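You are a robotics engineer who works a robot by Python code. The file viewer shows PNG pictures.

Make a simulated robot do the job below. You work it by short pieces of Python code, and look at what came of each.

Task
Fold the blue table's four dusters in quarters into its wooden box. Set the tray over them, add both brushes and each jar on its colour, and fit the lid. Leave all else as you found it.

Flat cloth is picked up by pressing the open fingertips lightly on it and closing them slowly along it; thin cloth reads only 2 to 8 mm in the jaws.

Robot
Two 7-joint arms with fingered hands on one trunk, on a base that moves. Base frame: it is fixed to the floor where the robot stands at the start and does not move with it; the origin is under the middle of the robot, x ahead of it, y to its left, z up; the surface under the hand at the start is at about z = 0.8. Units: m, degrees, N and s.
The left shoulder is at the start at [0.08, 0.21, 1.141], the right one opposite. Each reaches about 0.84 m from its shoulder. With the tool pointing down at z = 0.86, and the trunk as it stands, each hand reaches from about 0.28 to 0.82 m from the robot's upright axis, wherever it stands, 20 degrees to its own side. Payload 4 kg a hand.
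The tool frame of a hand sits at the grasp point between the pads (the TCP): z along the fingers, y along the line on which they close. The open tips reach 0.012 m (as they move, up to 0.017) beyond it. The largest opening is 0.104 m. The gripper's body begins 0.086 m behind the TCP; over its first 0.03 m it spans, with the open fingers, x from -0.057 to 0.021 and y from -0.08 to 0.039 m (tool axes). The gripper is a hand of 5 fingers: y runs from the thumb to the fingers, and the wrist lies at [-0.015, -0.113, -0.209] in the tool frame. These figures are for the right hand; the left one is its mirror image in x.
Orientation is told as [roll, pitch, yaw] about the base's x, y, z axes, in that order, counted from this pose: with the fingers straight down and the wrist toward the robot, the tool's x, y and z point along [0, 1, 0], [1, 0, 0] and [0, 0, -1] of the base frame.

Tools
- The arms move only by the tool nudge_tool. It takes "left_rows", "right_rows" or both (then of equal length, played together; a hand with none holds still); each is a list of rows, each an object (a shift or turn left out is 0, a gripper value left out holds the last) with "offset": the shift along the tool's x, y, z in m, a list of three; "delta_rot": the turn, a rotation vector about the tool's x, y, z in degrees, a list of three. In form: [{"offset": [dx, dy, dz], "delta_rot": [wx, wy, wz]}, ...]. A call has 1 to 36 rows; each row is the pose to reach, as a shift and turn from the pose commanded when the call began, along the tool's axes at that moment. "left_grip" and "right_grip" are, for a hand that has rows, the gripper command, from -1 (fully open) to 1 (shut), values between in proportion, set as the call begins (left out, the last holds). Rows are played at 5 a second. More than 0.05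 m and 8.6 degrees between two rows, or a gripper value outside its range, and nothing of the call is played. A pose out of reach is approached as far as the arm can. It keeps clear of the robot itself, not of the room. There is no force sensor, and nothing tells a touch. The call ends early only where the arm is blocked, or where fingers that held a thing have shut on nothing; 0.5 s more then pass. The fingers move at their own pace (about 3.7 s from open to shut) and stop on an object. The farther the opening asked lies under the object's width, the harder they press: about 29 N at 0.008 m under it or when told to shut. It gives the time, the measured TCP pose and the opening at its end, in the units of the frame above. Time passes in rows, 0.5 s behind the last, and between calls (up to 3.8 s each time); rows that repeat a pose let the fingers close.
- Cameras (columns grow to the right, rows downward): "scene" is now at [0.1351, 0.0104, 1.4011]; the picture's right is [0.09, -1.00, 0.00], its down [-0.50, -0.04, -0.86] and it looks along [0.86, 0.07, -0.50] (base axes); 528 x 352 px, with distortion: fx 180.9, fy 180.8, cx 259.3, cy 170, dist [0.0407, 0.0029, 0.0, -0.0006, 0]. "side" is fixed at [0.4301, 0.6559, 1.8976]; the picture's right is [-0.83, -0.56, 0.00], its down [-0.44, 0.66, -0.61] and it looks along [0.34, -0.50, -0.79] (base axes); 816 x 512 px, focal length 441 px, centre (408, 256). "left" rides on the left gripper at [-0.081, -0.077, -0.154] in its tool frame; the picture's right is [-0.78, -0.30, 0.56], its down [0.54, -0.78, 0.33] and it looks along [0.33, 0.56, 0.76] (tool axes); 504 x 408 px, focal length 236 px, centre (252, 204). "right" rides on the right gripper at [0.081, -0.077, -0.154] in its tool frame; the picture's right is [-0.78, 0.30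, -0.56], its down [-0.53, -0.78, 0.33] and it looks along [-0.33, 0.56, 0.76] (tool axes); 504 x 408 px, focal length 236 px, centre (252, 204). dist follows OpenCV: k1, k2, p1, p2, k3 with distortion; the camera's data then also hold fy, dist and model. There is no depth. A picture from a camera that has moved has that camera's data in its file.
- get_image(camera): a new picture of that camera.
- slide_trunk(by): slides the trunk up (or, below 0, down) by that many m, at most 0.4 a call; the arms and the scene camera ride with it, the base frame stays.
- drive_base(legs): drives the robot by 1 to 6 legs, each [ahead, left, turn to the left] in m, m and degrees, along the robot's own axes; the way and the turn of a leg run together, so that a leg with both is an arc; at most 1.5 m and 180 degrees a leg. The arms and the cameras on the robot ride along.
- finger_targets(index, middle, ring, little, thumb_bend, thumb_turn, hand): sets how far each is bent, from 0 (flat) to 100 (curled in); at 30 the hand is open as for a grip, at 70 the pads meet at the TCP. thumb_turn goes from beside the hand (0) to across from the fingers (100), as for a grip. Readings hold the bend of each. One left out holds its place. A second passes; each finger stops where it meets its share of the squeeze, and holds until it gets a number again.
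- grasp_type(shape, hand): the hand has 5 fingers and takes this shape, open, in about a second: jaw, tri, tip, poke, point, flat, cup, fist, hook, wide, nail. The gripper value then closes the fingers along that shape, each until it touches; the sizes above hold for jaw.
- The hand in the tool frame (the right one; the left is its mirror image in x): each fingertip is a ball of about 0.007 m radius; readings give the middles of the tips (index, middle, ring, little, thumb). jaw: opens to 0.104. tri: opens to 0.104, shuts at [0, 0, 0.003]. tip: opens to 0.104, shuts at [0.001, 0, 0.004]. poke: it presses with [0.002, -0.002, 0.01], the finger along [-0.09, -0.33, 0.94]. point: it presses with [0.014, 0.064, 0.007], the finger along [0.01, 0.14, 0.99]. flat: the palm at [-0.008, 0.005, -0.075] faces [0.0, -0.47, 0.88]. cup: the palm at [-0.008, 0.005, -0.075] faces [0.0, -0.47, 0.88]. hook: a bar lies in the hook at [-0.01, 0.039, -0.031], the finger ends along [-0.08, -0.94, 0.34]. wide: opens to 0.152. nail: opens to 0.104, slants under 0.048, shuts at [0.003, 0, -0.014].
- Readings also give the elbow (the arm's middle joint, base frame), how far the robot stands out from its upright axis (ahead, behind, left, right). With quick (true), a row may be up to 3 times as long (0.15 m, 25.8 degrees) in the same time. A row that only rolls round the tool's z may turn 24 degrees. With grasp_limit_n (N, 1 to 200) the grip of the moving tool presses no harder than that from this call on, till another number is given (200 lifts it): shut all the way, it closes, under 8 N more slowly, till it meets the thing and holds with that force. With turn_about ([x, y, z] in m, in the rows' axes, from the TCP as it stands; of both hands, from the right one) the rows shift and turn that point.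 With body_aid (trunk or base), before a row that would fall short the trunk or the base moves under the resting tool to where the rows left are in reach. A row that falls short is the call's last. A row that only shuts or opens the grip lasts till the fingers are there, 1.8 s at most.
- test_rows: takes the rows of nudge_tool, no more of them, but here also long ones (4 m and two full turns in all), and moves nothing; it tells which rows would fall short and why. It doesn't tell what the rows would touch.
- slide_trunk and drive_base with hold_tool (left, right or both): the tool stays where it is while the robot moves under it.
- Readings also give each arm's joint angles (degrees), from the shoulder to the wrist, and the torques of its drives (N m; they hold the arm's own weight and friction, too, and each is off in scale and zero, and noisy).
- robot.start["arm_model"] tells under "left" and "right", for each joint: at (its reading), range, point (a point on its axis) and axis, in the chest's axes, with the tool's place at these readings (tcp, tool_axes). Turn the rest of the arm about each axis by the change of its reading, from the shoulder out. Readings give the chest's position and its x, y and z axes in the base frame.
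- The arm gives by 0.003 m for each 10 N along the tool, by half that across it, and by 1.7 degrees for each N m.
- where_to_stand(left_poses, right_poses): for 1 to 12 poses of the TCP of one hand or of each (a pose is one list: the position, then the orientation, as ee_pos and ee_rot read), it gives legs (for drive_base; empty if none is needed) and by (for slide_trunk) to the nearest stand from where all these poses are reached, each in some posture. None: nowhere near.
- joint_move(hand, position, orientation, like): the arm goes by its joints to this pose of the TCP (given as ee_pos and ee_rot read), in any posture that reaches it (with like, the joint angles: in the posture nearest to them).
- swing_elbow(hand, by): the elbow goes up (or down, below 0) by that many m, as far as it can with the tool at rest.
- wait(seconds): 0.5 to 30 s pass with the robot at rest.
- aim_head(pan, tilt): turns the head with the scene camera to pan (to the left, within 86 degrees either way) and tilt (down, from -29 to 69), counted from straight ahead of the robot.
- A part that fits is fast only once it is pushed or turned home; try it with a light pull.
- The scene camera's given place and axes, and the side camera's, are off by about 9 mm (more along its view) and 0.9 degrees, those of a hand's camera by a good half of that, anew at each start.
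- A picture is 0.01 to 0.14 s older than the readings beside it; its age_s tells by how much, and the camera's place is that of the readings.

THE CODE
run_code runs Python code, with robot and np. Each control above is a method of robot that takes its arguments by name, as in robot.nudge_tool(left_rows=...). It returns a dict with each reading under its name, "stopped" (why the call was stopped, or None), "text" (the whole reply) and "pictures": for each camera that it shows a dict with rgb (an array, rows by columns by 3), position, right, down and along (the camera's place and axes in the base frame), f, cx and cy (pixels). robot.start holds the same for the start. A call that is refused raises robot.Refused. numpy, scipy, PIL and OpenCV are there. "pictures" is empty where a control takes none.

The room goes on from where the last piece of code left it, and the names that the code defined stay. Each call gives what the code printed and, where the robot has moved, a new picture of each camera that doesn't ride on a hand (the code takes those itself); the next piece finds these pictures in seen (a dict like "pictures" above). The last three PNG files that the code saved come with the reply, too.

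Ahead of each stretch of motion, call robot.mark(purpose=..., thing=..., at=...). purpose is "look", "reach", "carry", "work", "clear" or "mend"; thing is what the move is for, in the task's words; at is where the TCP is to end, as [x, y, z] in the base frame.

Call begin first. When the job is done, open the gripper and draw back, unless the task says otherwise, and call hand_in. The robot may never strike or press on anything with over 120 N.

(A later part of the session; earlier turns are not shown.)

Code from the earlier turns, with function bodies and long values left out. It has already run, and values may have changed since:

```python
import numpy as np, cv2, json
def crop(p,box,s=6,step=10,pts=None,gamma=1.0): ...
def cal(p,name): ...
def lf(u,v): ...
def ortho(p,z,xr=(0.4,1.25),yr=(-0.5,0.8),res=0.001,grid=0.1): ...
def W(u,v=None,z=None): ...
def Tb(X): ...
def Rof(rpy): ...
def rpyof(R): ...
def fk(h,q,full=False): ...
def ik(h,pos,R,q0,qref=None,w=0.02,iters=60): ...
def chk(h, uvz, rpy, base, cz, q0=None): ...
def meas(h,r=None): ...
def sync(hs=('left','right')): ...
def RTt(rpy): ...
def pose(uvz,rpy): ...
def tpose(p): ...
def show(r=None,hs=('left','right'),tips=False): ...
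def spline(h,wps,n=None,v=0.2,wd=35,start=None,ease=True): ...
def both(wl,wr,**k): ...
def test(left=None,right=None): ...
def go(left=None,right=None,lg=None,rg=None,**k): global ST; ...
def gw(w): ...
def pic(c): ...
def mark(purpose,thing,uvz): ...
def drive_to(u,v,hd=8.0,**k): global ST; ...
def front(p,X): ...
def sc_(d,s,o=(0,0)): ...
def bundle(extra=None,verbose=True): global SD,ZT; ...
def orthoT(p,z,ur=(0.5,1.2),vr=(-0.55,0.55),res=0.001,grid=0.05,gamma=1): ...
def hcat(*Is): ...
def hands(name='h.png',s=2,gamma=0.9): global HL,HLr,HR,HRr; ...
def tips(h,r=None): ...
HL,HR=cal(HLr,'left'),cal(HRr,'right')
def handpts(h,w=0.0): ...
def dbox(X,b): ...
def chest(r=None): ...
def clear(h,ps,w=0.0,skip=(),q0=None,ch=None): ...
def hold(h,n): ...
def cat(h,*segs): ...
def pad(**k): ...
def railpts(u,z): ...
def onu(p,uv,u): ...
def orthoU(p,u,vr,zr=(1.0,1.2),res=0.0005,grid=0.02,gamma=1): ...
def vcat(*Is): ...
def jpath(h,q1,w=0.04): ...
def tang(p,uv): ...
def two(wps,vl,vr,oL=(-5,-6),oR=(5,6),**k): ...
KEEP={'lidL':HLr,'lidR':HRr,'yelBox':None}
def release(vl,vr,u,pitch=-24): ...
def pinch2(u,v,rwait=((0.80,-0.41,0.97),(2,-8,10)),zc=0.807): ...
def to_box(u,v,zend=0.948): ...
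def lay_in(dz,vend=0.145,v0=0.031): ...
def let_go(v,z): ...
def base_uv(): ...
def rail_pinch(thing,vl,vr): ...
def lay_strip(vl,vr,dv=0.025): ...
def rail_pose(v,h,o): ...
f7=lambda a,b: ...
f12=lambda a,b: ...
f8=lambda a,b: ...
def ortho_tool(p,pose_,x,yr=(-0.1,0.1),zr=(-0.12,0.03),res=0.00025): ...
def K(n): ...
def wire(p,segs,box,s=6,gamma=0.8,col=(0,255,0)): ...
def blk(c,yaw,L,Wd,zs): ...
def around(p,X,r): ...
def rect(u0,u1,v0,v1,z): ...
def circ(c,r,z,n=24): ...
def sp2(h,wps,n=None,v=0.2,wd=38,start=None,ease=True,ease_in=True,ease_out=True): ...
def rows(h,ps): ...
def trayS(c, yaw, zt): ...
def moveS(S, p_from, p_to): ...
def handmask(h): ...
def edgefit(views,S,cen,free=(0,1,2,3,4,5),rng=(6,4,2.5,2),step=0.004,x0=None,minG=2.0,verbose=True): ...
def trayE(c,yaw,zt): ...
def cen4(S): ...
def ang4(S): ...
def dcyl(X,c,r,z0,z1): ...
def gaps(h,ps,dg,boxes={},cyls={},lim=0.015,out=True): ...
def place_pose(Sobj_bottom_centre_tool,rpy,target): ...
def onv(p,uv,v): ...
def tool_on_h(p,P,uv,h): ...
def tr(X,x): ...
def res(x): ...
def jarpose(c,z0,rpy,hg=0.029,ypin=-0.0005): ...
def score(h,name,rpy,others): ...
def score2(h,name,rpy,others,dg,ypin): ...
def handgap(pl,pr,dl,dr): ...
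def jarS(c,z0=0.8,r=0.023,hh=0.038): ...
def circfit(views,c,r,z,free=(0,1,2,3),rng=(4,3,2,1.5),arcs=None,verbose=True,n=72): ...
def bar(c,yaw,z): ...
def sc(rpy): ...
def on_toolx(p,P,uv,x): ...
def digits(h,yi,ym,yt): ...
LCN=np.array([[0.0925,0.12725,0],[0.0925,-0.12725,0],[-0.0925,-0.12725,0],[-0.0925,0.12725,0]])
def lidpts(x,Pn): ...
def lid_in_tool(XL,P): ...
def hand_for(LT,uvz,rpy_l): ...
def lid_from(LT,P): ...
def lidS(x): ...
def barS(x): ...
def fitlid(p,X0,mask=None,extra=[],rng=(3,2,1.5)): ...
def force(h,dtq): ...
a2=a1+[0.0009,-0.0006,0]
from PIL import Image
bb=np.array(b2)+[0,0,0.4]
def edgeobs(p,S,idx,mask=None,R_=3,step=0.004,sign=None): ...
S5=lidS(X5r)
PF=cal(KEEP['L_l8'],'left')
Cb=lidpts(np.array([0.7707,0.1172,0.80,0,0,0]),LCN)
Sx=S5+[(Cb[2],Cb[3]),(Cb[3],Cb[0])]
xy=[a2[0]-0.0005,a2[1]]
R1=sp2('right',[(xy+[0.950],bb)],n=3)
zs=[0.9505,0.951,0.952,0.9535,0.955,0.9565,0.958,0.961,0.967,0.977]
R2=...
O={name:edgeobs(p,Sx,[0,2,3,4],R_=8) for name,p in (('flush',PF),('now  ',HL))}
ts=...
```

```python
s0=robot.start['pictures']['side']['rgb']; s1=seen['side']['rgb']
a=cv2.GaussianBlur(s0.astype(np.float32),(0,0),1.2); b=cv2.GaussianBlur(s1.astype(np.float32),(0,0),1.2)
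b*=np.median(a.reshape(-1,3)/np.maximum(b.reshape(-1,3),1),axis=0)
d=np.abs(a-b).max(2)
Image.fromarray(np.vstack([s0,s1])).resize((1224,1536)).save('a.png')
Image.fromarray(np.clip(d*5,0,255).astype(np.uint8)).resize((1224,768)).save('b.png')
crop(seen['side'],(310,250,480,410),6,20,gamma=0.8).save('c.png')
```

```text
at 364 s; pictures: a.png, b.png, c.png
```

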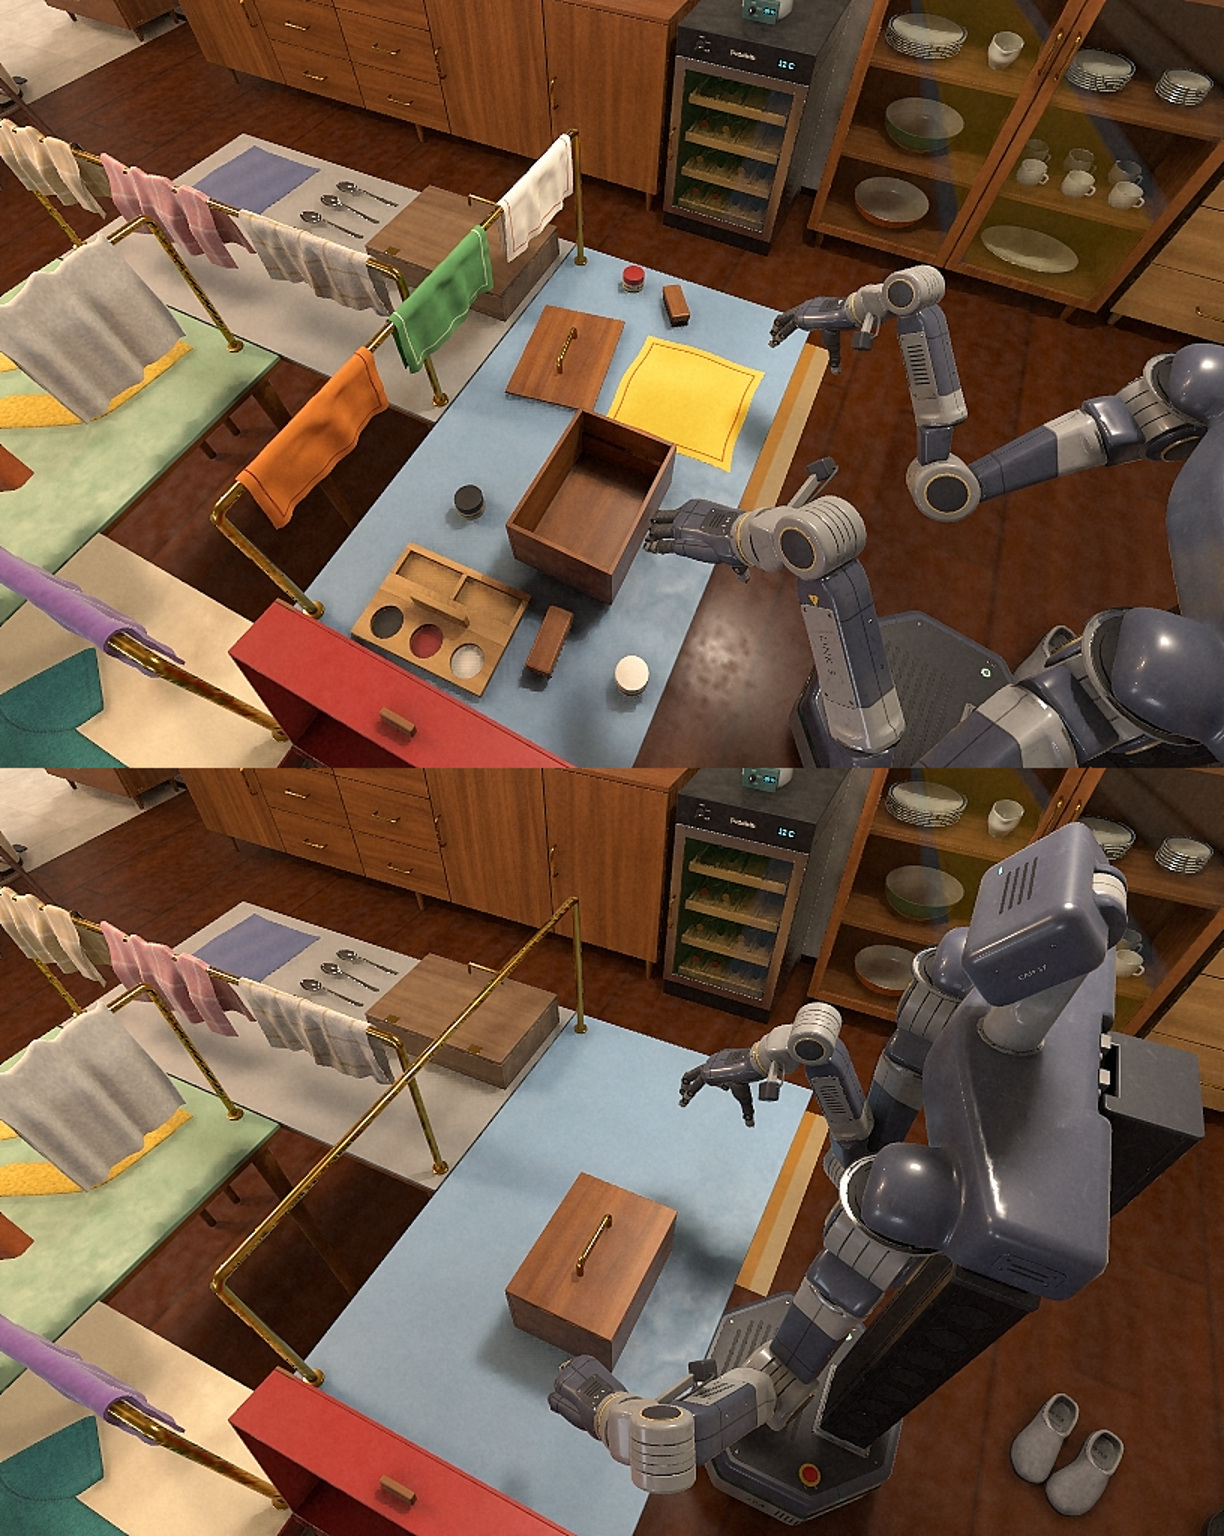

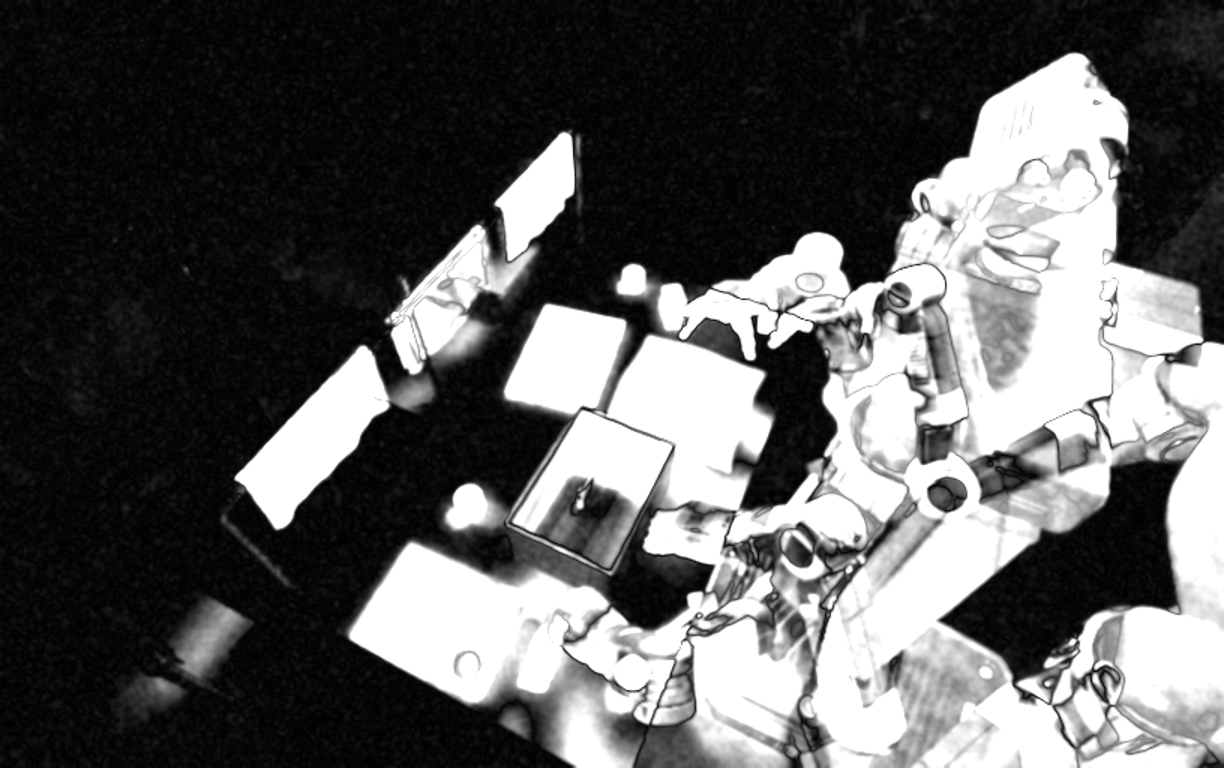

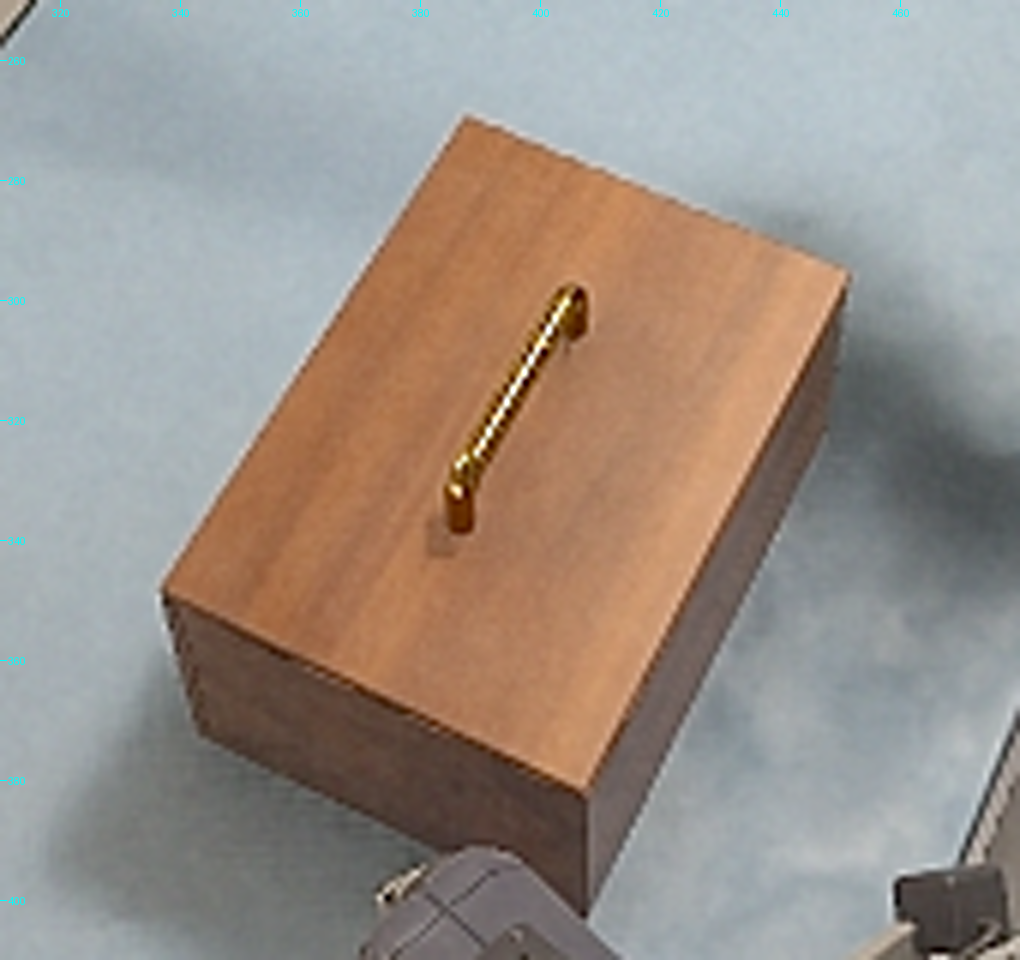

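Request:
hand_in()

```text
Handed in.
```

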